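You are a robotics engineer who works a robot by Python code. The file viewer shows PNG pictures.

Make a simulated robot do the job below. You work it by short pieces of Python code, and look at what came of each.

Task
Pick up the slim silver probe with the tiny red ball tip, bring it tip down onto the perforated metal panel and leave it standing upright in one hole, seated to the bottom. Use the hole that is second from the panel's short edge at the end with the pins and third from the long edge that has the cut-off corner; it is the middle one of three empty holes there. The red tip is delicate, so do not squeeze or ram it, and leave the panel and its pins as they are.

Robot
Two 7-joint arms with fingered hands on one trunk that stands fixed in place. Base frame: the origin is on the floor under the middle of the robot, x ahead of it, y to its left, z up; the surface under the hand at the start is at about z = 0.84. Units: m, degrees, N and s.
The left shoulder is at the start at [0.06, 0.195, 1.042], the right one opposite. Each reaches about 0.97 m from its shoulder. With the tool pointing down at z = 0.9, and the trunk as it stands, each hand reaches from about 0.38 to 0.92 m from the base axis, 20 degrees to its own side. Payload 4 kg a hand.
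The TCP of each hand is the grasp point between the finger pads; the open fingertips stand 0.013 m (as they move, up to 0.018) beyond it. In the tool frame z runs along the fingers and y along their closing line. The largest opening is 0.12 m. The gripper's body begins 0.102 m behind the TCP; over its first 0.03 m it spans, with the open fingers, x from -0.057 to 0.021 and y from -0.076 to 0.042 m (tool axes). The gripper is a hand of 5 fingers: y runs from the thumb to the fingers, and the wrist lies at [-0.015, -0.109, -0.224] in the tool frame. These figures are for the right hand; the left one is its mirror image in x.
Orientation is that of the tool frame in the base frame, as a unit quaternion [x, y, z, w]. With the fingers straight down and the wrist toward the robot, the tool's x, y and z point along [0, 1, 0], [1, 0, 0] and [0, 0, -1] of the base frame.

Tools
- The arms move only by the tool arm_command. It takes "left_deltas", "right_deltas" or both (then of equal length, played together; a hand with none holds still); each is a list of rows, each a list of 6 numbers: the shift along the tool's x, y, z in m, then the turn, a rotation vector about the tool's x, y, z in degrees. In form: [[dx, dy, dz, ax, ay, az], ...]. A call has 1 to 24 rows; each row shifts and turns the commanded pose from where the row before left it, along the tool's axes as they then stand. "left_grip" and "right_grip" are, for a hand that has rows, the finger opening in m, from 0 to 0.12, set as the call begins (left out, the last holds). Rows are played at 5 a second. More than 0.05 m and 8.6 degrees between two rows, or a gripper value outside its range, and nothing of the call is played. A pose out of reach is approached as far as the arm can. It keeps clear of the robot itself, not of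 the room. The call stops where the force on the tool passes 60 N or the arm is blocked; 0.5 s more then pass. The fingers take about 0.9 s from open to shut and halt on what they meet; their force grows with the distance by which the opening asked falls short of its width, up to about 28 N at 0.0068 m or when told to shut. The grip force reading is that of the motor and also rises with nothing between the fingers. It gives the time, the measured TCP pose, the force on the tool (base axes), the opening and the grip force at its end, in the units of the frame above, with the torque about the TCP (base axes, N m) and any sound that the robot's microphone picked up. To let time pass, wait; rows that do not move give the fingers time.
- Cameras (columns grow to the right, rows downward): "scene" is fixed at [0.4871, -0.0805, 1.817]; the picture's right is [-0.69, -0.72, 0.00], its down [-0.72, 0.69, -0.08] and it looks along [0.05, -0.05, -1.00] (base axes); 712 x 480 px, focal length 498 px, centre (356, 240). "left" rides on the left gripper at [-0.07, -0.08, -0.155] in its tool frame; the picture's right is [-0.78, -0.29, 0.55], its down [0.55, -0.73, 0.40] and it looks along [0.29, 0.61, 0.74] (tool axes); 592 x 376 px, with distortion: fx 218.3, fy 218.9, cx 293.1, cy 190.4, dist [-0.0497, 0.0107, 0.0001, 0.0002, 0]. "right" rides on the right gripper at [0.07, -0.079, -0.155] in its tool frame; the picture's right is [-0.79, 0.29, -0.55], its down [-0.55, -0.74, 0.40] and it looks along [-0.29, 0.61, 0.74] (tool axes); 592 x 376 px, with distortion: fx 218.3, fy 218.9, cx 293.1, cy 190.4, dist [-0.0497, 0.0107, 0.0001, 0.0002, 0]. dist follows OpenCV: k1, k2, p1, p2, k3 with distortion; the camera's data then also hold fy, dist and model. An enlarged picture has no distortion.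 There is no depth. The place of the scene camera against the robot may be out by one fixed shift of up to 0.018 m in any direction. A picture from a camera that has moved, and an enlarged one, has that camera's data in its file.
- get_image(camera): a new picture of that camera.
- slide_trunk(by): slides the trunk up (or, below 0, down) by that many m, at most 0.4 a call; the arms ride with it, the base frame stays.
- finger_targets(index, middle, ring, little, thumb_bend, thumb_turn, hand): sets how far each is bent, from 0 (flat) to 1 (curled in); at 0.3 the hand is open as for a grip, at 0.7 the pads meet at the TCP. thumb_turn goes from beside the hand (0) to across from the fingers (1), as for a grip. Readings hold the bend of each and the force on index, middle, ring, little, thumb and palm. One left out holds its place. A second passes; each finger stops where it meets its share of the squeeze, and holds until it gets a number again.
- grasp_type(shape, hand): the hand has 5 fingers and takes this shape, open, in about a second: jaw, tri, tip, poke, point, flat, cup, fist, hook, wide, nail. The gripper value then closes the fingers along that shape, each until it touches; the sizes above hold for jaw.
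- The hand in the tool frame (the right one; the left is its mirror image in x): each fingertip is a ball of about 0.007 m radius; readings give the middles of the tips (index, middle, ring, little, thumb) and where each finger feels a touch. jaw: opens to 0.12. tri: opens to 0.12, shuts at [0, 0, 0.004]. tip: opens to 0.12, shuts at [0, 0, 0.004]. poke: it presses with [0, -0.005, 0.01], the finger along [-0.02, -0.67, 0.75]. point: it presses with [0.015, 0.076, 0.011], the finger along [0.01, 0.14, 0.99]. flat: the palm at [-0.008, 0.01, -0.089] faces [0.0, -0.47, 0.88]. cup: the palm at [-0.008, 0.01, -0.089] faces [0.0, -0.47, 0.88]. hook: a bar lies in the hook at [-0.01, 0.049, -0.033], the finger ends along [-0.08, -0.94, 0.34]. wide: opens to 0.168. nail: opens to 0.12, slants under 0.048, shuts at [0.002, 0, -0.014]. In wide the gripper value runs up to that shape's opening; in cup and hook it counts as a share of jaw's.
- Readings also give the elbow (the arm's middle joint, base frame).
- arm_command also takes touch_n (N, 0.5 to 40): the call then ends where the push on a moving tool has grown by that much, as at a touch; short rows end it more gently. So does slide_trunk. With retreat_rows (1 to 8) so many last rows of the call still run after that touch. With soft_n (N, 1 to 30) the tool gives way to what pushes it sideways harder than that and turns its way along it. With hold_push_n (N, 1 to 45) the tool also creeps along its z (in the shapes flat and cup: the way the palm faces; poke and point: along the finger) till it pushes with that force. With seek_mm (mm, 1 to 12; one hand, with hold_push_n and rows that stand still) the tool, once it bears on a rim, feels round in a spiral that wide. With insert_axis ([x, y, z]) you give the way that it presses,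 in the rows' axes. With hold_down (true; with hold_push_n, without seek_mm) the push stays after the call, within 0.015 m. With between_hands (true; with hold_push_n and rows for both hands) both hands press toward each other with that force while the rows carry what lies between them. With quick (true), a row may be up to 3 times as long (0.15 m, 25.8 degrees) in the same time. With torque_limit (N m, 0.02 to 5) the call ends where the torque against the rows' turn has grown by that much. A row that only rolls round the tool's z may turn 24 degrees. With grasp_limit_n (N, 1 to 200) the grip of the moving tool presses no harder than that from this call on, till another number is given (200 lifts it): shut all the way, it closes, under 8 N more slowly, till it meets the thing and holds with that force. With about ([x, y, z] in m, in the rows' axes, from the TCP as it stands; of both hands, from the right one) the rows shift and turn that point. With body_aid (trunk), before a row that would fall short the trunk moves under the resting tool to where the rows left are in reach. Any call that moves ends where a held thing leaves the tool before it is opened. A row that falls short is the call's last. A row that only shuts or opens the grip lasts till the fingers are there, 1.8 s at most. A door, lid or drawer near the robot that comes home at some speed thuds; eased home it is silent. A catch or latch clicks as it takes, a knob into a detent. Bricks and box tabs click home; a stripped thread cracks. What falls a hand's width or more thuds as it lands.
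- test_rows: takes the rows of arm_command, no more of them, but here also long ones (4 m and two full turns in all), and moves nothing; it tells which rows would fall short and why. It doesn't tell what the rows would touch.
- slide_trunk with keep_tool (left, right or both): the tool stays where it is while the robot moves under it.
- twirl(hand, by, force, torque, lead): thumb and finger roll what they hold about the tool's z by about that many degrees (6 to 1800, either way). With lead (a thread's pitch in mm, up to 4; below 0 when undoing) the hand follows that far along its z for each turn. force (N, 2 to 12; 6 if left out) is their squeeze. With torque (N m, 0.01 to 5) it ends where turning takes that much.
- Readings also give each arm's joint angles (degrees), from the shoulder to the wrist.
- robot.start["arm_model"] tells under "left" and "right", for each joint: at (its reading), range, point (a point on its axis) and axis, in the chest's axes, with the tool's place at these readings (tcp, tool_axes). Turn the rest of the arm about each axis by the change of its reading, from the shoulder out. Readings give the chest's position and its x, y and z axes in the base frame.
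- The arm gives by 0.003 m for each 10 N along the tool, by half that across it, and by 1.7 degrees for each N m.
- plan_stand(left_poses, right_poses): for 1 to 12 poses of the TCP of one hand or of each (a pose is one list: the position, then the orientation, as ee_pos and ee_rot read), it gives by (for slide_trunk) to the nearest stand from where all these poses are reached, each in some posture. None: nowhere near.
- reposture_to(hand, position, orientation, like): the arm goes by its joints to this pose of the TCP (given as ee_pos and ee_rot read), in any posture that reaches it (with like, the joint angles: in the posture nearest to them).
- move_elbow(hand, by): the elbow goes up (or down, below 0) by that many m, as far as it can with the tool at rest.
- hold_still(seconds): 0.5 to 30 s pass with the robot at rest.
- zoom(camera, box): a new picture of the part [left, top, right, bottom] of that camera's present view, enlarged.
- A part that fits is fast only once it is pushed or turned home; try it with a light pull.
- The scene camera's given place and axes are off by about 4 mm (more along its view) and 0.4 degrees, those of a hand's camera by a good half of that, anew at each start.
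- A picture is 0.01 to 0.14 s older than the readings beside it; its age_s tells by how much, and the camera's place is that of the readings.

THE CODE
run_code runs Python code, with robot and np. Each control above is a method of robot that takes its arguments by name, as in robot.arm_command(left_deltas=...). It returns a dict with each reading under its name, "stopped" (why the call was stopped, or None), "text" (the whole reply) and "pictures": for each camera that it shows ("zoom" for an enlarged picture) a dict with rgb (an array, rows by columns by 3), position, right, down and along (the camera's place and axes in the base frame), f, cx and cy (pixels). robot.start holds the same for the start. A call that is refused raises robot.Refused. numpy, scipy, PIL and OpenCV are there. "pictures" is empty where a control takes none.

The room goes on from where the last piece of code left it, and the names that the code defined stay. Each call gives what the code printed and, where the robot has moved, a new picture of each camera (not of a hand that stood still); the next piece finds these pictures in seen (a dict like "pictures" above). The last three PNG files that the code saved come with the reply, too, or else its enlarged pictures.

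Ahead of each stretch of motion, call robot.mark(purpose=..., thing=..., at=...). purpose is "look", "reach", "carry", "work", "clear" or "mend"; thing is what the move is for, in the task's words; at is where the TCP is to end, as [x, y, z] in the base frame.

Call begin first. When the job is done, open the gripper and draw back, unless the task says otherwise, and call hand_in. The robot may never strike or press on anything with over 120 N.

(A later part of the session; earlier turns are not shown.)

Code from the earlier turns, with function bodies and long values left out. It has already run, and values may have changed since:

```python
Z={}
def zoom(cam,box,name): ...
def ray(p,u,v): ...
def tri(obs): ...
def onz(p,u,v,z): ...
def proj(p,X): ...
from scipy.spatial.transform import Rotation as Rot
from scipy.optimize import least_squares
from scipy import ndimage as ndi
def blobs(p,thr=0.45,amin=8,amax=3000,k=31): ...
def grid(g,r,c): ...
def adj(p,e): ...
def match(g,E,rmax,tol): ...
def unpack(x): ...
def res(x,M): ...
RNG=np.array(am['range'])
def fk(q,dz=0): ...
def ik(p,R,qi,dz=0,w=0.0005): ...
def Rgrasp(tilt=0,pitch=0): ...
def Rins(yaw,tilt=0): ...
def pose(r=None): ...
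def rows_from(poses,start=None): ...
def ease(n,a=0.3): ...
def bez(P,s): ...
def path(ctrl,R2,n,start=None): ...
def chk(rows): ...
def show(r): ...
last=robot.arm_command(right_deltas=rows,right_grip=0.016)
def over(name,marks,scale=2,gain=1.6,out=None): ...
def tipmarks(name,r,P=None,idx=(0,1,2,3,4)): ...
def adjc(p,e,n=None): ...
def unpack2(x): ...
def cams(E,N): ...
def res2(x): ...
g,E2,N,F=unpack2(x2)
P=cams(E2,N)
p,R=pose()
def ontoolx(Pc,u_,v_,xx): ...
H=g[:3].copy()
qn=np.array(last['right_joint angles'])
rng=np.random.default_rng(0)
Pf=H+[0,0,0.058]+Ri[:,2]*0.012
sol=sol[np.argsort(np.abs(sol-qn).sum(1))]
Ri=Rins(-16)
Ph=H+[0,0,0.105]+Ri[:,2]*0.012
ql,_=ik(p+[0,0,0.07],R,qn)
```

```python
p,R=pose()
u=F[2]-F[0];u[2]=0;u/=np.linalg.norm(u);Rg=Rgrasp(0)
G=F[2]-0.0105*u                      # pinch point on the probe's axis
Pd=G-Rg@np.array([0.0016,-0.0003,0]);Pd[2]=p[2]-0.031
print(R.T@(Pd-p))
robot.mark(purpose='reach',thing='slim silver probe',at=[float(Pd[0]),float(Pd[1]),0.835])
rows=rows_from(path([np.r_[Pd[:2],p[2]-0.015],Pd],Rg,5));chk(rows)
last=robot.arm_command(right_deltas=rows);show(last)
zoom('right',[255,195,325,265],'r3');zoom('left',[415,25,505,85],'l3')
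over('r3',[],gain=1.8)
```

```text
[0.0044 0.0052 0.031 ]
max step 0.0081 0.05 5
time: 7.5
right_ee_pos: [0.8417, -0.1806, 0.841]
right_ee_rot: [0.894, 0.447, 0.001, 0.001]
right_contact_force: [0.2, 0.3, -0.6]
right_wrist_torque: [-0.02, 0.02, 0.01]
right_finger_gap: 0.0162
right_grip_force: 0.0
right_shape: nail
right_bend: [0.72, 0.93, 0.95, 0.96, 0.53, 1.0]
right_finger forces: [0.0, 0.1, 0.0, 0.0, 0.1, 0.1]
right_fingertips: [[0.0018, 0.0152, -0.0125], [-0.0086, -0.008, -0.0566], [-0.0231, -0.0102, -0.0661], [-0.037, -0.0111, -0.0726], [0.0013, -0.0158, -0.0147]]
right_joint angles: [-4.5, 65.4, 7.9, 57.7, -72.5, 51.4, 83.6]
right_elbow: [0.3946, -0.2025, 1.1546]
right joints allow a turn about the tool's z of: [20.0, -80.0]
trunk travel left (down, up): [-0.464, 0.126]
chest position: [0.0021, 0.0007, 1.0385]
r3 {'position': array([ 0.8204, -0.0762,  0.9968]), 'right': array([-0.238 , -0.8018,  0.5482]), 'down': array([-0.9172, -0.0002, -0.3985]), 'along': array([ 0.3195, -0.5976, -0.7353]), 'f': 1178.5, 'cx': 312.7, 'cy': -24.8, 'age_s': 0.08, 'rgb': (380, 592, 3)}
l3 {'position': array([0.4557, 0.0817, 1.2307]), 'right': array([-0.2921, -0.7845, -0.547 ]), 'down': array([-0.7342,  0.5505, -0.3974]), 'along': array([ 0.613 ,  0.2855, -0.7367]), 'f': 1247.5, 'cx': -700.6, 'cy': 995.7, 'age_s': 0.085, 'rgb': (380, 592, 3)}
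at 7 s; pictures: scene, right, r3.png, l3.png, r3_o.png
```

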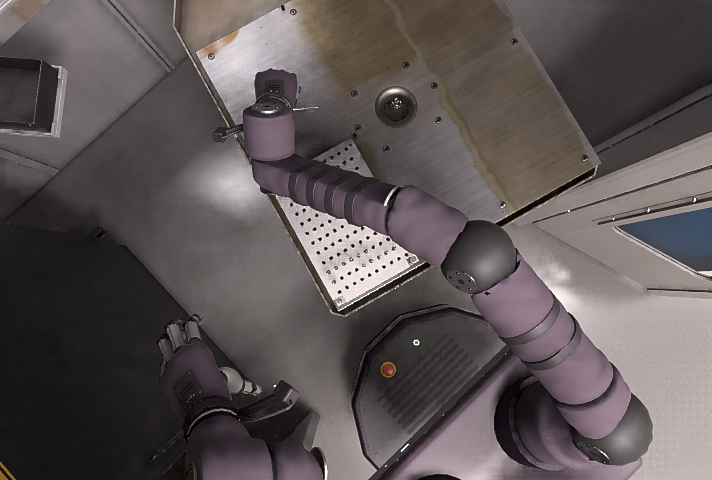

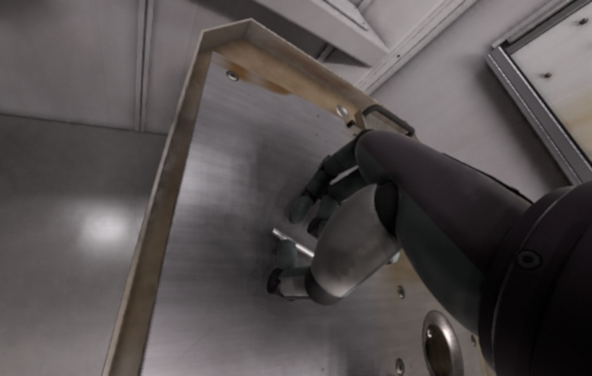

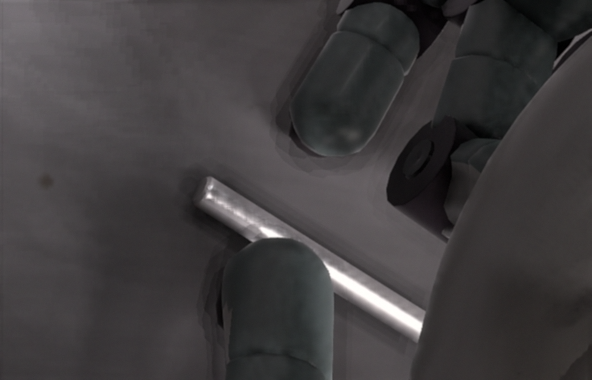

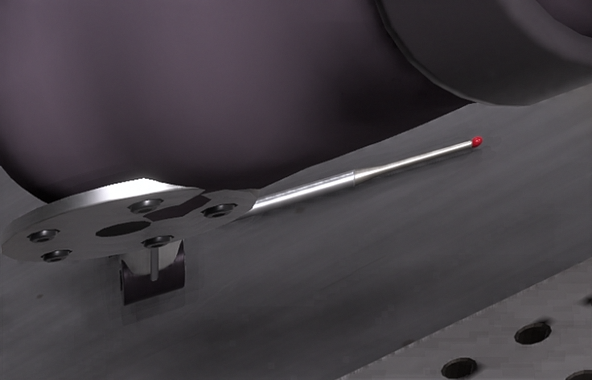

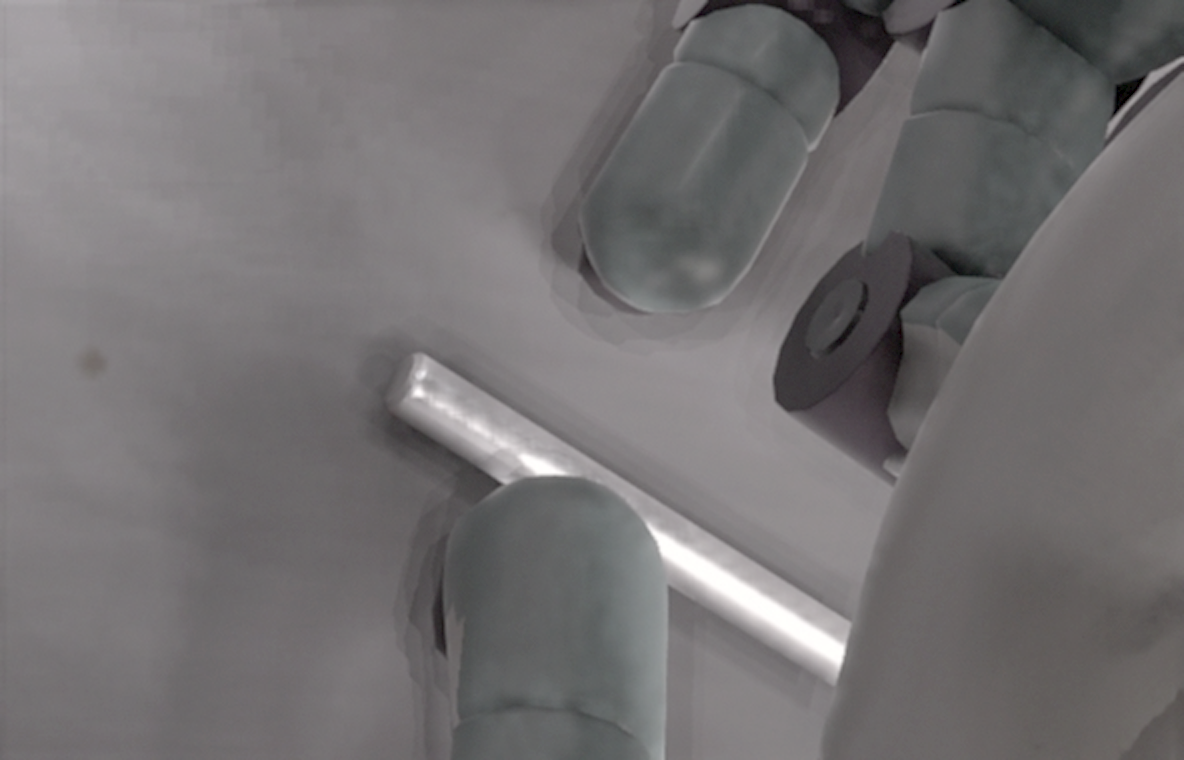

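```python
p,R=pose();P3=adjc(Z['r3'],E2['r'])
for u_,v_ in[(203,191),(418,326)]:
    print(R.T@(onz(P3,u_,v_,F[2][2])-p))
print(tri([(P3,203,191),(P['r2'],167.5,157.5),(P['l2'],176,280),(P['s_probe'],140,281)]),F[2])
print(tipmarks('r3',last,P3,(0,4)))
```

```text
[ 0.0121 -0.0004 -0.0011]
[-0.031  -0.0008 -0.0011]
(array([ 0.8482, -0.1697,  0.8427]), [0.0006, 0.0002, 0.0002, 0.0003]) [ 0.8483 -0.1698  0.8421]
[(np.float64(327.73039133687513), np.float64(120.04689655774321), np.float64(45.18253901008232)), (np.float64(275.03440366778267), np.float64(299.7620673797029), np.float64(50.859935783442594))]
at 7 s; pictures: none, as the robot has not moved
```

```python
last=robot.arm_command(right_deltas=[[0,-0.0003,0.002,0,0,0]]+[[0]*6]*3,hold_push_n=3);show(last)
r_press=last
```

```text
time: 8.7
right_ee_pos: [0.8406, -0.1794, 0.8355]
right_ee_rot: [0.894, 0.447, 0.001, 0.001]
right_contact_force: [0.0, -0.1, 0.6]
right_mean force: [0.29, -0.44, 0.21]
right_wrist_torque: [0.0, 0.0, 0.0]
right_finger_gap: 0.0162
right_grip_force: 0.1
right_shape: nail
right_bend: [0.72, 0.93, 0.95, 0.96, 0.53, 1.0]
right_finger forces: [0.0, 0.1, 0.1, 0.1, 0.0, 0.0]
right_fingertips: [[0.0018, 0.0152, -0.0125], [-0.0086, -0.008, -0.0566], [-0.0231, -0.0102, -0.0661], [-0.037, -0.0111, -0.0726], [0.0013, -0.0158, -0.0147]]
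right_joint angles: [-4.4, 65.7, 7.5, 58.2, -72.8, 50.7, 84.4]
right_elbow: [0.3946, -0.2052, 1.1535]
right joints allow a turn about the tool's z of: [20.0, -80.0]
trunk travel left (down, up): [-0.464, 0.126]
chest position: [0.0021, 0.0007, 1.0385]
at 9 s; pictures: scene, right
```

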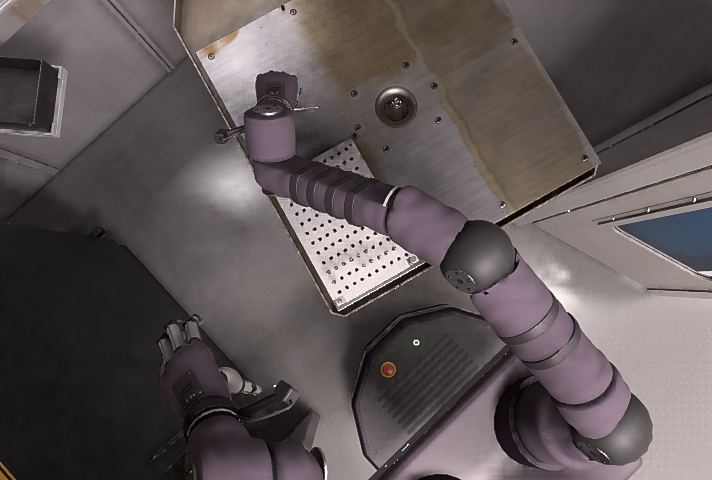

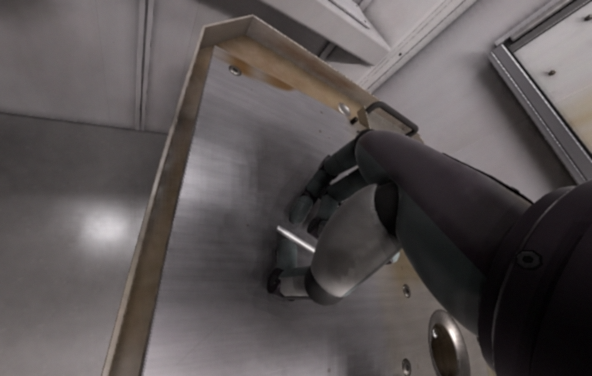

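```python
last=robot.arm_command(right_deltas=[[0]*6]*4,hold_push_n=3);show(last)
zoom('right',[255,195,325,265],'r4')
```

```text
time: 9.7
right_ee_pos: [0.8402, -0.1798, 0.8334]
right_ee_rot: [0.894, 0.447, 0.001, 0.002]
right_contact_force: [-0.5, -0.5, 4.5]
right_mean force: [-0.47, -0.05, 1.84]
right_wrist_torque: [0.03, -0.01, -0.01]
right_finger_gap: 0.0167
right_grip_force: 0.0
right_shape: nail
right_bend: [0.72, 0.93, 0.95, 0.96, 0.53, 1.0]
right_finger forces: [1.7, 0.0, 0.0, 0.0, 2.5, 0.0]
right_fingertips: [[0.0018, 0.0152, -0.0125], [-0.0086, -0.008, -0.0566], [-0.0231, -0.0102, -0.0661], [-0.037, -0.0111, -0.0726], [0.0013, -0.0158, -0.0147]]
right_touch: [[0.0055, 0.0114, -0.0056], -, -, -, [-0.0007, -0.0132, -0.0073]]
right_joint angles: [-4.4, 65.9, 7.3, 58.1, -72.9, 50.5, 84.6]
right_elbow: [0.3957, -0.2031, 1.1526]
right joints allow a turn about the tool's z of: [20.0, -80.0]
trunk travel left (down, up): [-0.464, 0.126]
chest position: [0.0017, 0.0008, 1.0386]
r4 {'position': array([ 0.8194, -0.0762,  0.9879]), 'right': array([-0.2386, -0.8033,  0.5457]), 'down': array([-0.9161, -0.0002, -0.4009]), 'along': array([ 0.3221, -0.5955, -0.736 ]), 'f': 1178.5, 'cx': 312.7, 'cy': -24.8, 'age_s': 0.089, 'rgb': (380, 592, 3)}
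at 10 s; pictures: scene, r4.png
```

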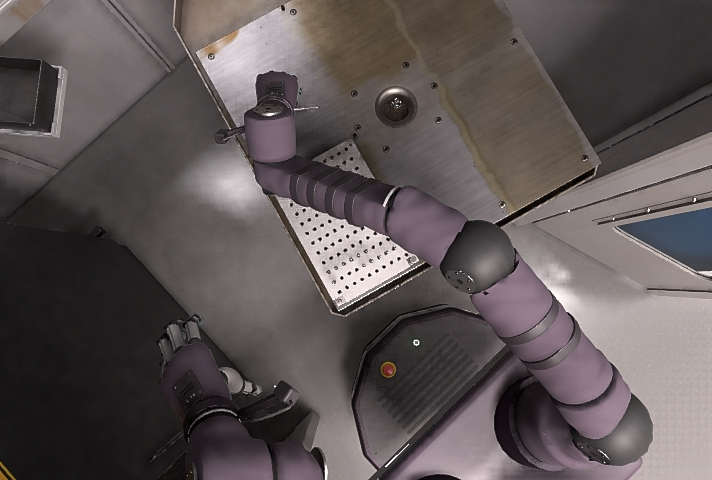

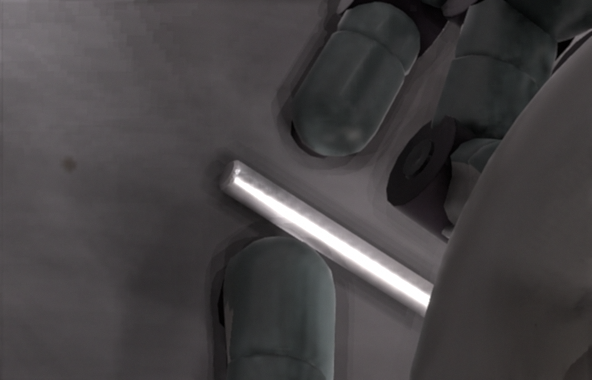

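```python
last=robot.arm_command(right_deltas=[[0]*6]*2,right_grip=0.0,grasp_limit_n=5,hold_push_n=3);show(last)
zoom('right',[255,195,325,265],'r5');zoom('scene',[255,70,335,135],'s5');over('r5',[],gain=1.8)
```

```text
time: 10.8
right_ee_pos: [0.8406, -0.1802, 0.8337]
right_ee_rot: [0.894, 0.447, 0.001, 0.002]
right_contact_force: [0.7, 0.1, 1.8]
right_mean force: [0.43, -0.46, 2.88]
right_wrist_torque: [-0.01, -0.03, -0.01]
right_finger_gap: 0.006
right_grip_force: 5.0
right_shape: nail
right_bend: [0.74, 0.93, 0.95, 0.96, 0.53, 1.0]
right_finger forces: [2.3, 0.0, 0.0, 0.0, 0.1, 0.0]
right_fingertips: [[0.0027, 0.0062, -0.0129], [-0.0086, -0.008, -0.0566], [-0.0231, -0.0102, -0.0661], [-0.037, -0.0111, -0.0726], [0.0016, -0.0144, -0.014]]
right_touch: [[0.0043, 0.0104, -0.0057], -, -, -, -]
right_joint angles: [-4.4, 65.9, 7.3, 58.0, -72.9, 50.6, 84.5]
right_elbow: [0.3957, -0.2031, 1.1526]
right joints allow a turn about the tool's z of: [20.0, -80.0]
trunk travel left (down, up): [-0.464, 0.126]
chest position: [0.0019, 0.0007, 1.0385]
r5 {'position': array([ 0.8198, -0.0764,  0.9881]), 'right': array([-0.2386, -0.803 ,  0.5462]), 'down': array([-0.9163, -0.0003, -0.4006]), 'along': array([ 0.3218, -0.596 , -0.7357]), 'f': 1178.5, 'cx': 312.7, 'cy': -24.8, 'age_s': 0.069, 'rgb': (380, 592, 3)}
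s5 {'position': array([ 0.4871, -0.0805,  1.817 ]), 'right': array([-0.6895, -0.7243,  0.    ]), 'down': array([-0.7222,  0.6876, -0.0752]), 'along': array([ 0.0545, -0.0519, -0.9972]), 'f': 3674.6, 'cx': 806.5, 'cy': 1255.4, 'age_s': 0.064, 'rgb': (480, 712, 3)}
at 11 s; pictures: scene, right, r5.png, s5.png, r5_o.png
```

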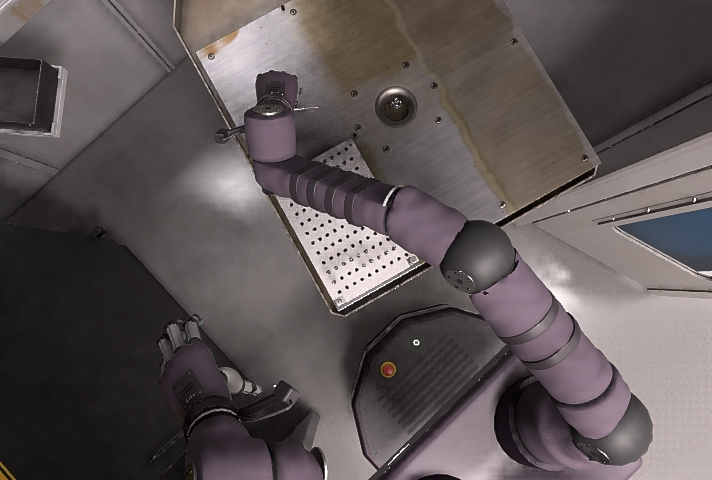

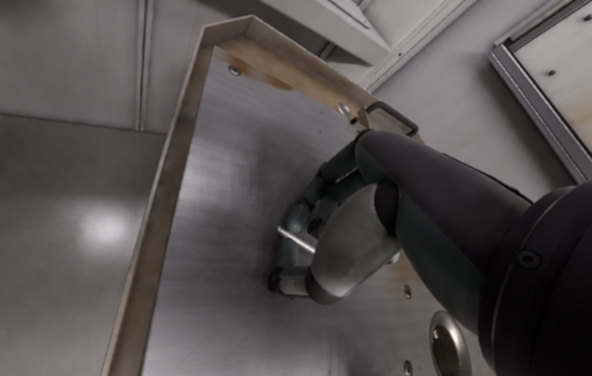

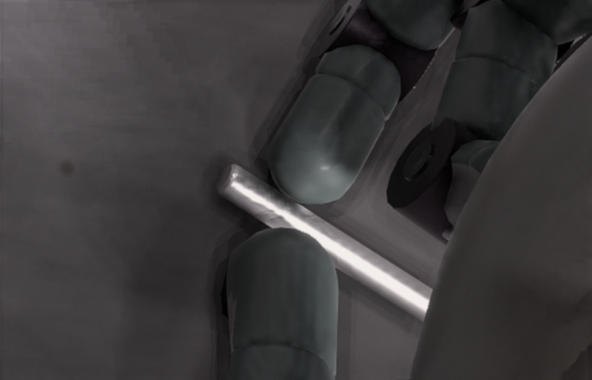

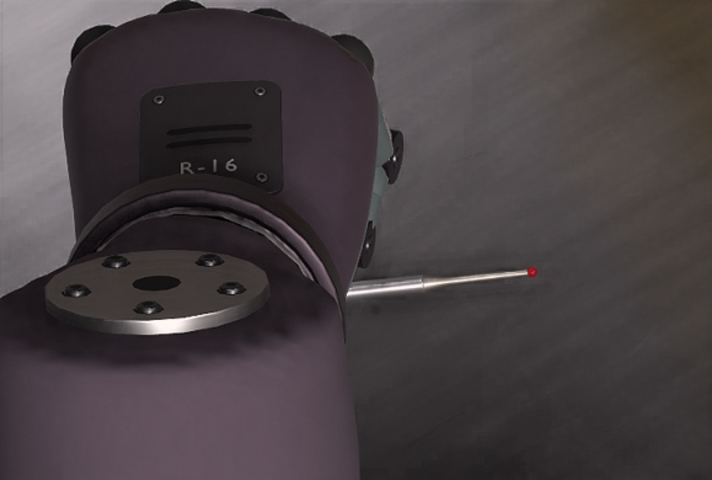

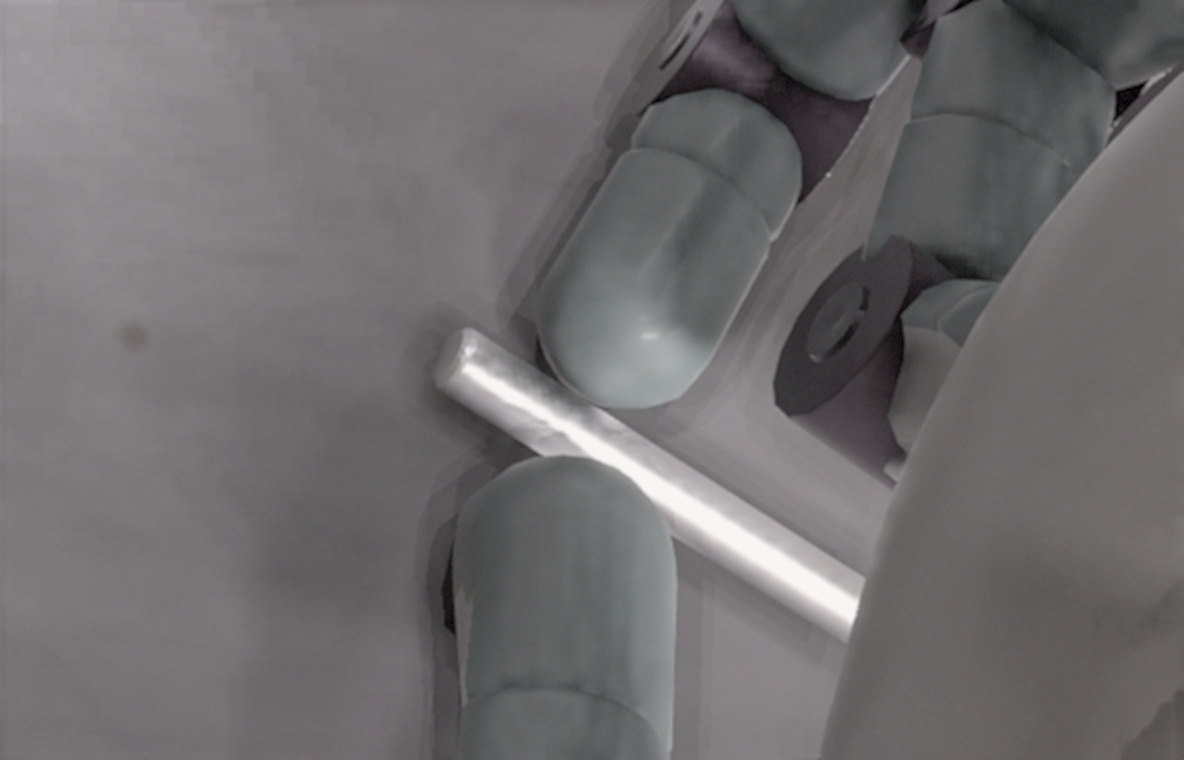

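```python
last=robot.arm_command(right_deltas=[[0]*6]*3,hold_push_n=3);show(last)
zoom('right',[255,195,325,265],'r5');zoom('scene',[255,70,335,135],'s5');over('r5',[],gain=1.8)
```

```text
time: 11.9
right_ee_pos: [0.84, -0.1795, 0.8334]
right_ee_rot: [0.894, 0.448, 0.0, 0.001]
right_contact_force: [-0.3, 0.3, 3.4]
right_mean force: [0.07, -0.5, 2.97]
right_wrist_torque: [0.04, -0.02, 0.0]
right_finger_gap: 0.0008
right_grip_force: 5.0
right_shape: nail
right_bend: [0.75, 0.99, 1.0, 1.0, 0.53, 1.0]
right_finger forces: [4.6, 0.1, 0.1, 0.1, 4.4, 0.0]
right_fingertips: [[0.0026, 0.0052, -0.0142], [-0.0075, -0.0069, -0.067], [-0.0242, -0.0079, -0.0759], [-0.0373, -0.0081, -0.082], [0.0028, -0.0114, -0.0149]]
right_touch: [[0.0002, 0.0001, -0.0082], -, -, -, [0.0011, -0.0043, -0.0087]]
right_joint angles: [-4.4, 65.8, 7.3, 58.1, -72.8, 50.6, 84.5]
right_elbow: [0.3954, -0.2046, 1.1521]
right joints allow a turn about the tool's z of: [20.0, -80.0]
trunk travel left (down, up): [-0.464, 0.126]
chest position: [0.0018, 0.0008, 1.0385]
r5 {'position': array([ 0.8194, -0.0758,  0.9879]), 'right': array([-0.2375, -0.8034,  0.5461]), 'down': array([-0.9167, -0.0006, -0.3997]), 'along': array([ 0.3214, -0.5955, -0.7363]), 'f': 1178.5, 'cx': 312.7, 'cy': -24.8, 'age_s': 0.082, 'rgb': (380, 592, 3)}
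s5 {'position': array([ 0.4871, -0.0805,  1.817 ]), 'right': array([-0.6895, -0.7243,  0.    ]), 'down': array([-0.7222,  0.6876, -0.0752]), 'along': array([ 0.0545, -0.0519, -0.9972]), 'f': 3674.6, 'cx': 806.5, 'cy': 1255.4, 'age_s': 0.077, 'rgb': (480, 712, 3)}
at 12 s; pictures: scene, right, r5.png, s5.png, r5_o.png
```

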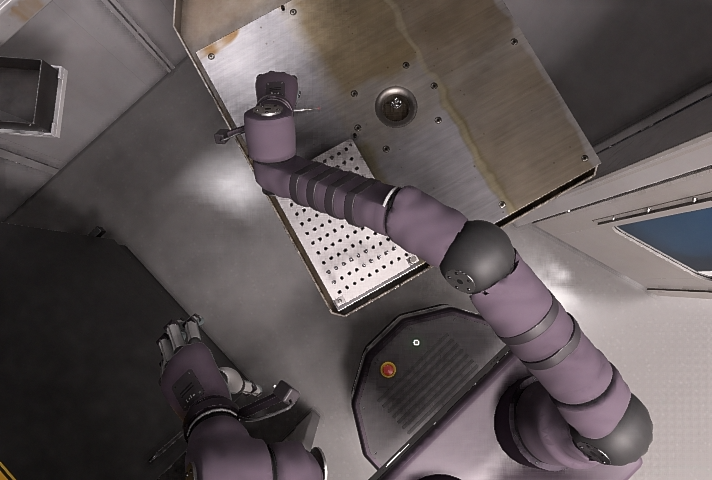

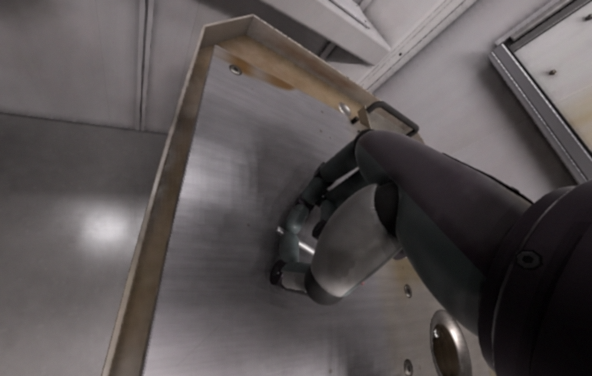

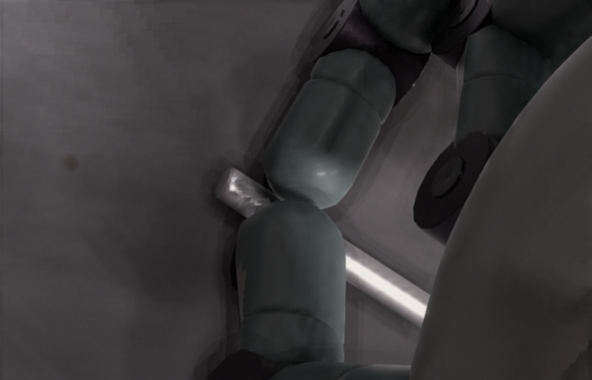

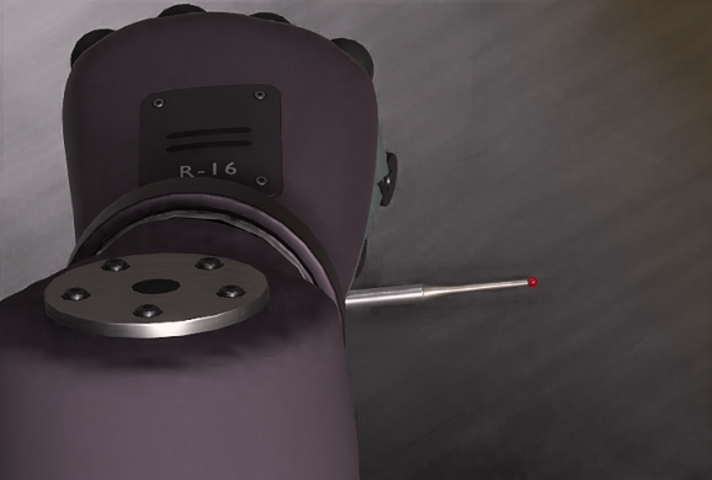

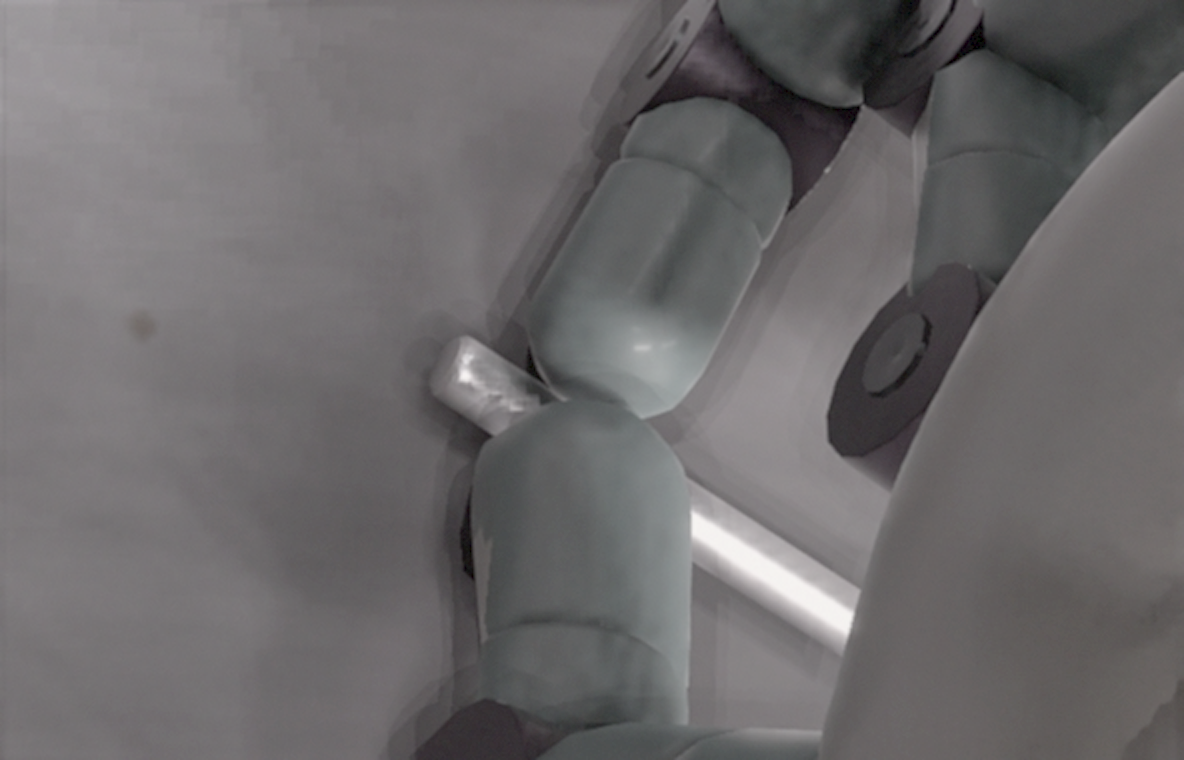

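```python
robot.mark(purpose='carry',thing='slim silver probe',at=[0.517,-0.067,0.94])
last=robot.arm_command(right_deltas=[[0,0,-0.004,0,0,0]]+[[0,0,-0.008,0,0,0]]*5);show(last)
zoom('right',[255,195,325,265],'r6');zoom('scene',[255,70,335,135],'s6');zoom('left',[415,5,525,85],'l6')
```

```text
time: 13.6
right_ee_pos: [0.8412, -0.1802, 0.8763]
right_ee_rot: [0.894, 0.448, 0.0, 0.001]
right_contact_force: [-0.1, 0.0, -0.4]
right_wrist_torque: [-0.02, -0.03, 0.01]
right_finger_gap: 0.0
right_grip_force: 5.5
right_shape: nail
right_bend: [0.75, 0.99, 1.0, 1.0, 0.55, 1.0]
right_finger forces: [3.8, 0.0, 0.1, 0.1, 4.3, 0.1]
right_fingertips: [[0.0035, 0.004, -0.0133], [-0.0084, -0.0055, -0.0679], [-0.0235, -0.0072, -0.0764], [-0.0373, -0.0081, -0.082], [0.0023, -0.0101, -0.0139]]
right_touch: [[-0.0002, -0.0011, -0.0075], -, -, -, [0.0007, -0.0051, -0.0076]]
right_joint angles: [-5.4, 63.2, 8.6, 56.7, -70.4, 53.7, 80.6]
right_elbow: [0.3886, -0.2058, 1.1683]
right joints allow a turn about the tool's z of: [20.0, -80.0]
trunk travel left (down, up): [-0.461, 0.129]
chest position: [0.0021, 0.0007, 1.0385]
r6 {'position': array([ 0.8209, -0.076 ,  1.0288]), 'right': array([-0.2386, -0.802 ,  0.5476]), 'down': array([-0.917 ,  0.0005, -0.3989]), 'along': array([ 0.3197, -0.5973, -0.7356]), 'f': 1178.5, 'cx': 312.7, 'cy': -24.8, 'age_s': 0.076, 'rgb': (380, 592, 3)}
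s6 {'position': array([ 0.4871, -0.0805,  1.817 ]), 'right': array([-0.6895, -0.7243,  0.    ]), 'down': array([-0.7222,  0.6876, -0.0752]), 'along': array([ 0.0545, -0.0519, -0.9972]), 'f': 3674.6, 'cx': 806.5, 'cy': 1255.4, 'age_s': 0.071, 'rgb': (480, 712, 3)}
l6 {'position': array([0.4557, 0.0817, 1.2307]), 'right': array([-0.2922, -0.7845, -0.547 ]), 'down': array([-0.7342,  0.5506, -0.3973]), 'along': array([ 0.6129,  0.2855, -0.7368]), 'f': 938.6, 'cx': -501.3, 'cy': 843.2, 'age_s': 0.08, 'rgb': (380, 592, 3)}
at 14 s; pictures: scene, right, r6.png, s6.png, l6.png
```

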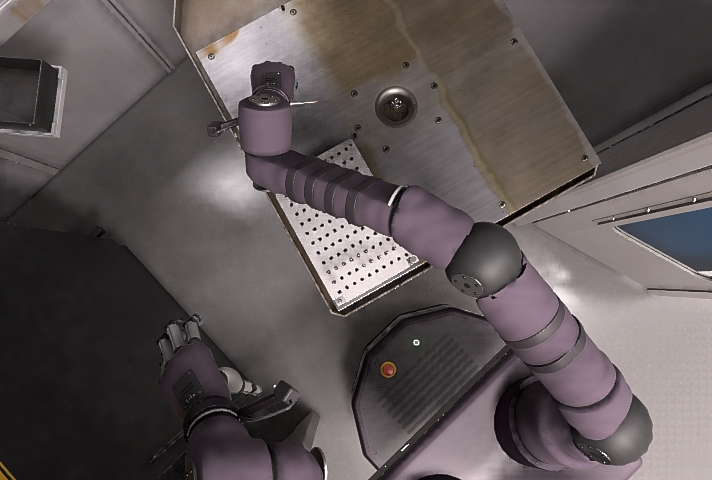

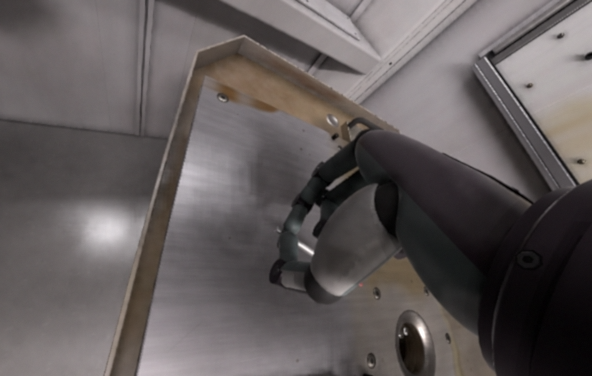

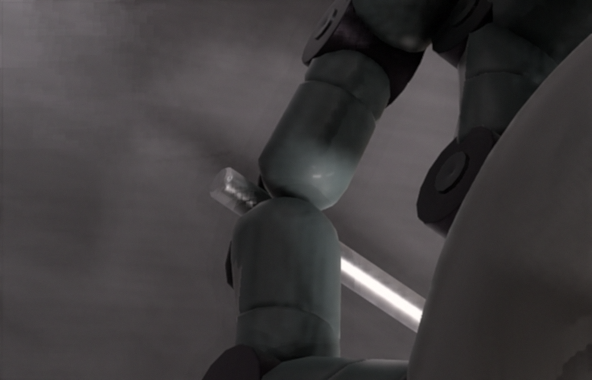

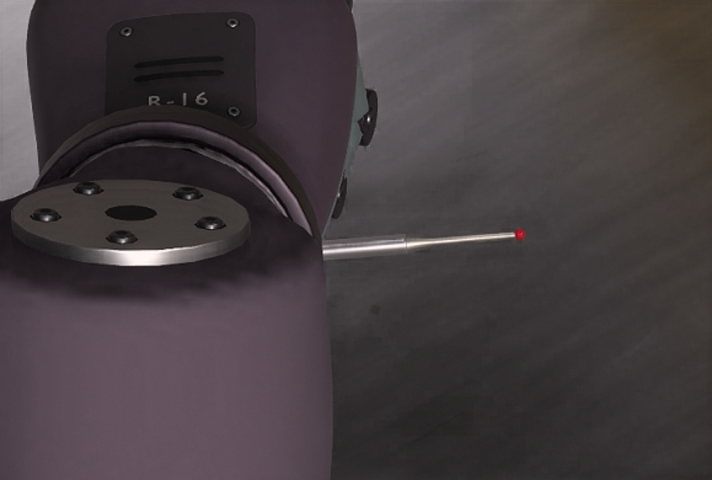

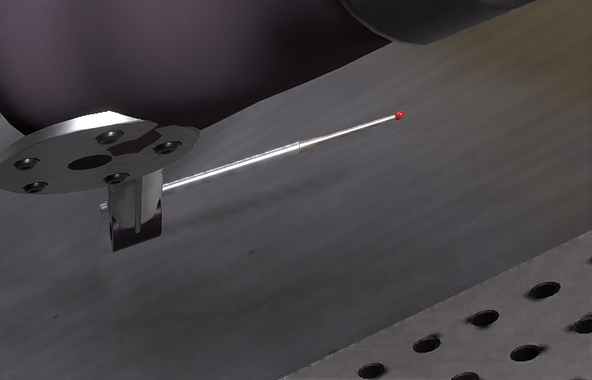

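```python
zoom('right',[290,225,390,305],'r6b')
def red(pic,near=None,rad=40):
    a=pic['rgb'].astype(float);m=(a[...,0]-np.maximum(a[...,1],a[...,2])>28)&(a[...,0]>1.6*a[...,1])
    l,n=ndi.label(ndi.binary_fill_holes(ndi.binary_closing(m,iterations=2)))
    best=None
    for i in range(1,n+1):
        ys,xs=np.nonzero(l==i)
        if near is not None and np.hypot(xs.mean()-near[0],ys.mean()-near[1])>rad: continue
        if best is None or len(xs)>best[2]:best=(xs.mean(),ys.mean(),len(xs))
    return best
def cam(n): return adjc(Z[n],E2[n[0]],N['l2'] if n[0]=='l' else None)
p,R=pose()
ob=[(cam(n),*red(Z[n])[:2]) for n in('s6','l6','r6b') if red(Z[n])];print([o[1:] for o in ob])
Xb,e=tri(ob);print('ball',Xb,e,R.T@(Xb-p))
Xe,e=tri([(cam('r6'),220,183),(cam('l6'),100,209)]);print('end',Xe,e,R.T@(Xe-p),np.linalg.norm(Xe-Xb))
Xn,e=tri([(cam('s6'),406,241),(cam('l6'),299,147)]);print('neck',Xn,e,R.T@(Xn-p))
```

```text
r6b {'position': array([ 0.8209, -0.076 ,  1.0288]), 'right': array([-0.2386, -0.802 ,  0.5476]), 'down': array([-0.917 ,  0.0005, -0.3989]), 'along': array([ 0.3197, -0.5973, -0.7356]), 'f': 1007.6, 'cx': 74.8, 'cy': -159.6, 'age_s': 0.076, 'rgb': (380, 592, 3)}
[(np.float64(519.7033898305085), np.float64(233.95762711864407)), (np.float64(399.05970149253733), np.float64(114.88059701492537)), (np.float64(391.1203007518797), np.float64(281.17293233082705))]
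ball [ 0.7869 -0.2456  0.8812] [0.0003, 0.0001, 0.0002] [-0.0849 -0.0044 -0.0048]
end [ 0.8485 -0.169   0.8817] [0.0002, 0.0002] [ 0.0133 -0.0008 -0.0054] 0.09828589388033546
neck [ 0.8057 -0.2227  0.8809] [0.0001, 0.0001] [-0.0553 -0.003  -0.0046]
at 14 s; pictures: r6b.png
```

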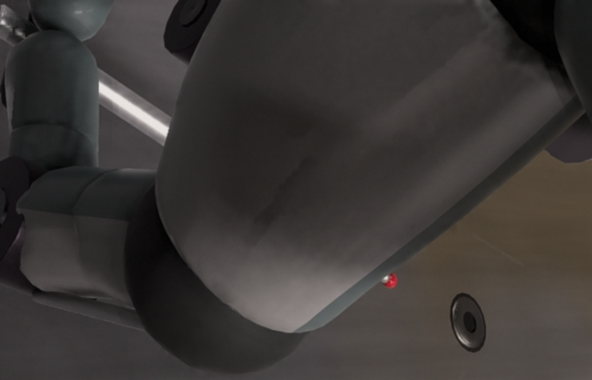

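```python
bt=R.T@(Xb-p);et=R.T@(Xe-p)
def Rfor(yaw,bt,et):
    R0=Rins(yaw);a=R0@(et-bt);a/=np.linalg.norm(a);v=np.cross(a,[0,0,1.]);
    return Rot.from_rotvec(v/np.linalg.norm(v)*np.arcsin(np.linalg.norm(v))).as_matrix()@R0
YAW=-10
Ri=Rfor(YAW,bt,et);Ph=H+[0,0,0.058]-Ri@bt
qn=np.array(last['right_joint angles'])
p0,R0,_=fk(qn);print('fk err',p0-p,np.degrees(Rot.from_matrix(R0@R.T).as_rotvec()))
qs,_=ik(p,R,qn);qt,e=ik(Ph,Ri,np.array([-55,58,-15,114,95,-92,66.]));print(Ph,qt.round(),e)
handpts=np.array([bt,[0,0,0],[-0.055,0.03,-0.05],[-0.058,0.04,-0.09],[-0.058,-0.03,-0.14],[0,-0.05,-0.025],[0.07,-0.079,-0.155],[-0.015,-0.109,-0.224],[0,0.05,-0.04]])
handr=np.array([0,0,0.005,0.01,0.01,0.01,0.03,0.06,0.01])
lp=np.array(robot.start['left_ee_pos']);leftpts=np.array([lp+[0.067,0,0],lp+[-0.067,0,0],lp+[0.05,0.02,0.07],lp+[-0.03,0,0.1],[0.455,0.0815,1.229],[0.4245,0.1665,1.3],[0.3,0.21,1.34]])
def floor(X):
    dpin=np.hypot(X[:,0]-0.51,X[:,1]+0.09);dpan=np.hypot((X[:,0]-0.58)/1.3,X[:,1]+0.11)
    sg=lambda t:1/(1+np.exp(np.clip(t,-30,30)))
    return np.maximum(0.865+0.045*sg((dpan-0.15)/0.012),0.865+0.072*sg((dpin-0.13)/0.012))
K=16
from scipy.interpolate import CubicSpline
def cost(v):
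    Q=np.vstack([qs,v.reshape(-1,7),qt]);FK=[fk(q) for q in Q];o=[]
    Pp=np.array([f[0] for f in FK]);RR=Rot.from_matrix([f[1] for f in FK])
    o+=list((np.diff(Pp,axis=0)/0.03).ravel());o+=list((np.degrees((RR[1:]*RR[:-1].inv()).as_rotvec())/9).ravel())
    o+=list((np.diff(Q,axis=0)/16).ravel());o+=list((np.diff(Q,2,axis=0)/5).ravel());o+=list((np.diff(Pp,2,axis=0)/0.01).ravel())
    for q,f in zip(Q[1:-1],FK[1:-1]):
        X=f[0]+handpts@f[1].T
        o+=list(np.maximum(0,floor(X)+0.015+handr-X[:,2])/0.003)
        o+=list(np.maximum(0,0.10+handr-np.linalg.norm(X[:,None]-leftpts[None],axis=2).min(1))/0.005)
        o+=list(np.maximum(0,15-np.minimum(q-RNG[:,0],RNG[:,1]-q))/2)
    return np.array(o)
v0=(qs+(qt-qs)*np.linspace(0,1,K+1)[1:-1,None]).ravel()
import time;t0=time.time();s=least_squares(cost,v0,max_nfev=25);print(s.cost,time.time()-t0)
Q=np.vstack([qs,s.x.reshape(-1,7),qt])
for q in Q:
    f=fk(q);print(q.round(),f[0].round(3),'ball',(f[0]+f[1]@bt).round(3),'z',f[1][:,2].round(2))
```

```text
fk err [-0.002   0.0006  0.004 ] [ 0.0492 -0.2654  0.0506]
[ 0.5096 -0.0655  1.0212] [-59.  47. -16. 118.  92. -95.  58.] 1.3953118267694547e-05
22.785900110986116 11.927077531814575
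[ -5.  64.   9.  55. -70.  54.  80.] [ 0.841 -0.18   0.876] ball [ 0.787 -0.246  0.881] z [ 0. -0. -1.]
[ -9.  59.   0.  61. -58.  45.  77.] [ 0.833 -0.175  0.892] ball [ 0.781 -0.242  0.889] z [ 0.02  0.11 -0.99]
[-12.  54.  -8.  68. -46.  36.  75.] [ 0.824 -0.169  0.908] ball [ 0.773 -0.236  0.894] z [ 0.07  0.22 -0.97]
[-17.  49. -15.  74. -35.  26.  71.] [ 0.813 -0.164  0.924] ball [ 0.764 -0.228  0.899] z [ 0.13  0.33 -0.94]
[-21.  46. -21.  81. -23.  17.  68.] [ 0.802 -0.158  0.939] ball [ 0.754 -0.218  0.904] z [ 0.21  0.43 -0.88]
[-26.  43. -27.  88. -12.   7.  63.] [ 0.789 -0.151  0.954] ball [ 0.743 -0.206  0.909] z [ 0.3   0.51 -0.81]
[-30.  40. -31.  95.  -1.  -2.  59.] [ 0.775 -0.145  0.969] ball [ 0.731 -0.193  0.914] z [ 0.41  0.56 -0.73]
[-35.  38. -34. 101.  10. -12.  55.] [ 0.759 -0.137  0.982] ball [ 0.718 -0.178  0.919] z [ 0.52  0.58 -0.63]
[-40.  36. -36. 108.  20. -22.  52.] [ 0.74  -0.13   0.995] ball [ 0.703 -0.162  0.926] z [ 0.63  0.56 -0.54]
[-44.  35. -36. 113.  31. -32.  49.] [ 0.719 -0.122  1.006] ball [ 0.686 -0.147  0.932] z [ 0.73  0.52 -0.44]
[-48.  35. -35. 117.  41. -42.  48.] [ 0.696 -0.113  1.017] ball [ 0.666 -0.132  0.939] z [ 0.82  0.44 -0.36]
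[-52.  35. -33. 119.  51. -52.  47.] [ 0.67  -0.105  1.027] ball [ 0.644 -0.118  0.946] z [ 0.89  0.35 -0.28]
[-55.  36. -30. 121.  60. -62.  48.] [ 0.641 -0.097  1.035] ball [ 0.62  -0.105  0.952] z [ 0.95  0.25 -0.21]
[-57.  38. -27. 121.  69. -71.  49.] [ 0.611 -0.089  1.04 ] ball [ 0.594 -0.092  0.956] z [ 0.98  0.15 -0.14]
[-59.  40. -24. 121.  77. -80.  51.] [ 0.578 -0.081  1.041] ball [ 0.567 -0.081  0.956] z [ 1.    0.04 -0.08]
[-59.  43. -20. 120.  85. -88.  54.] [ 0.545 -0.073  1.035] ball [ 0.537 -0.072  0.951] z [ 1.   -0.07 -0.03]
[-59.  47. -16. 118.  92. -95.  58.] [ 0.51  -0.065  1.021] ball [ 0.505 -0.063  0.936] z [ 0.98 -0.17 -0.01]
at 14 s; pictures: none, as the robot has not moved
```

```python
cs=CubicSpline(np.linspace(0,1,K+1),Q)
ps=[fk(cs(s_))[:2] for s_ in ease(24,0.2)];ps[-1]=(Ph,Ri)
rows=rows_from(ps);chk(rows)
print(robot.test_rows(right_deltas=rows)['text'])
r2_=rows_from(ps[1:-1:2]+[ps[-1],(Ph-[0,0,0.045],Ri),(Ph-[0,0,0.095],Ri)]);print(robot.test_rows(right_deltas=r2_)['text'])
```

```text
max step 0.0263 6.77 24
every row is in reach
right fingertips at the last pose, as now bent (base frame): [[0.497, -0.066, 1.024], [0.444, -0.048, 1.013], [0.436, -0.045, 0.997], [0.43, -0.044, 0.983], [0.498, -0.052, 1.023]]
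every row is in reach
right fingertips at the last pose, as now bent (base frame): [[0.497, -0.066, 0.929], [0.444, -0.048, 0.918], [0.436, -0.045, 0.902], [0.43, -0.044, 0.888], [0.498, -0.052, 0.928]]
at 14 s; pictures: scene
```

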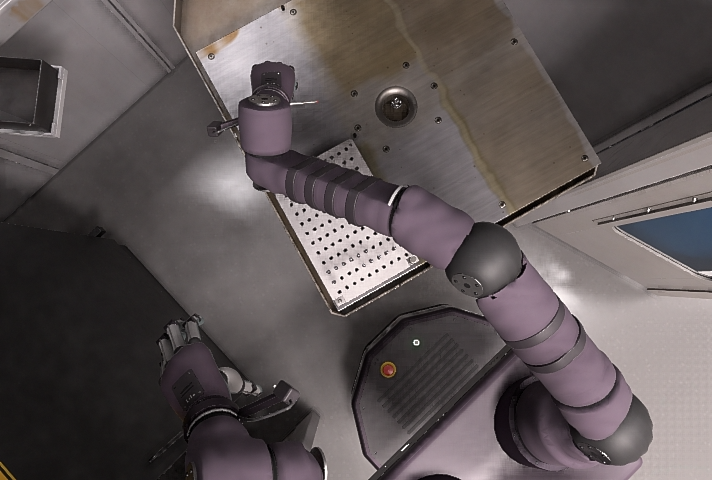

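```python
robot.mark(purpose='carry',thing='slim silver probe',at=[float(Ph[0]),float(Ph[1]),float(Ph[2]-0.083)])
last=robot.arm_command(right_deltas=rows);show(last)
p,R=pose();print(p-Ph,np.degrees(Rot.from_matrix(R@Ri.T).as_rotvec()))
```

```text
time: 20.7
right_ee_pos: [0.5102, -0.0634, 1.0206]
right_ee_rot: [0.709, -0.05, 0.699, 0.077]
right_contact_force: [-0.2, 0.7, 1.0]
right_wrist_torque: [-0.02, -0.02, 0.01]
right_finger_gap: 0.0
right_grip_force: 4.8
right_shape: nail
right_bend: [0.75, 0.99, 1.0, 1.0, 0.56, 1.0]
right_finger forces: [0.0, 0.0, 0.0, 0.0, 0.0, 0.1]
right_fingertips: [[0.0031, 0.0025, -0.0135], [-0.0089, -0.0055, -0.068], [-0.0235, -0.0072, -0.0764], [-0.0373, -0.0081, -0.082], [0.0029, -0.0091, -0.0132]]
right_joint angles: [-87.6, 60.4, -48.7, 119.0, 108.9, -69.1, 52.2]
right_elbow: [0.101, 0.0484, 1.2916]
right joints allow a turn about the tool's z of: [110.0, -50.0]
trunk travel left (down, up): [-0.461, 0.129]
chest position: [0.0004, 0.0012, 1.0388]
[ 0.0006  0.0021 -0.0006] [-0.1208  0.295  -0.3125]
at 21 s; pictures: scene, right
```

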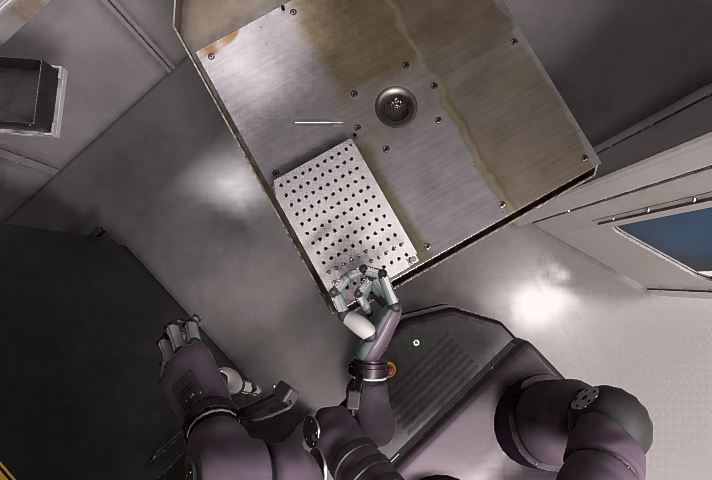

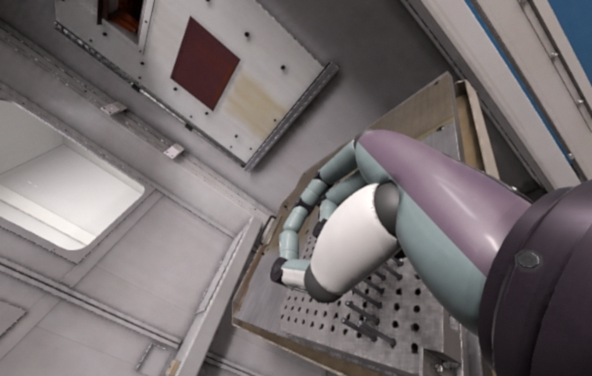

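```python
print(last['stopped'],[k for k in last])
zoom('scene',[280,95,360,150],'s7');zoom('left',[440,30,540,95],'l7');zoom('scene',[315,250,415,345],'s7h')
```

```text
None ['stopped', 'text', 'time', 'left_ee_pos', 'left_ee_rot', 'left_contact_force', 'left_wrist_torque', 'left_finger_gap', 'left_grip_force', 'left_shape', 'left_bend', 'left_finger forces', 'left_fingertips', 'left_joint angles', 'left_elbow', 'right_ee_pos', 'right_ee_rot', 'right_contact_force', 'right_wrist_torque', 'right_finger_gap', 'right_grip_force', 'right_shape', 'right_bend', 'right_finger forces', 'right_fingertips', 'right_joint angles', 'right_elbow', "right joints allow a turn about the tool's z of", 'trunk travel left (down, up)', 'chest position', 'chest axes', 'pictures']
s7 {'position': array([ 0.4871, -0.0805,  1.817 ]), 'right': array([-0.6895, -0.7243,  0.    ]), 'down': array([-0.7222,  0.6876, -0.0752]), 'along': array([ 0.0545, -0.0519, -0.9972]), 'f': 4342.7, 'cx': 670.2, 'cy': 1265.5, 'age_s': 0.073, 'rgb': (480, 712, 3)}
l7 {'position': array([0.4567, 0.0821, 1.2305]), 'right': array([-0.2925, -0.7855, -0.5455]), 'down': array([-0.7352,  0.5495, -0.397 ]), 'along': array([ 0.6115,  0.2849, -0.7382]), 'f': 1157.1, 'cx': -798.2, 'cy': 898.9, 'age_s': 0.082, 'rgb': (380, 592, 3)}
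s7h {'position': array([ 0.4871, -0.0805,  1.817 ]), 'right': array([-0.6895, -0.7243,  0.    ]), 'down': array([-0.7222,  0.6876, -0.0752]), 'along': array([ 0.0545, -0.0519, -0.9972]), 'f': 2514.2, 'cx': 310.5, 'cy': -50.5, 'age_s': 0.073, 'rgb': (480, 712, 3)}
at 21 s; pictures: s7.png, l7.png, s7h.png
```

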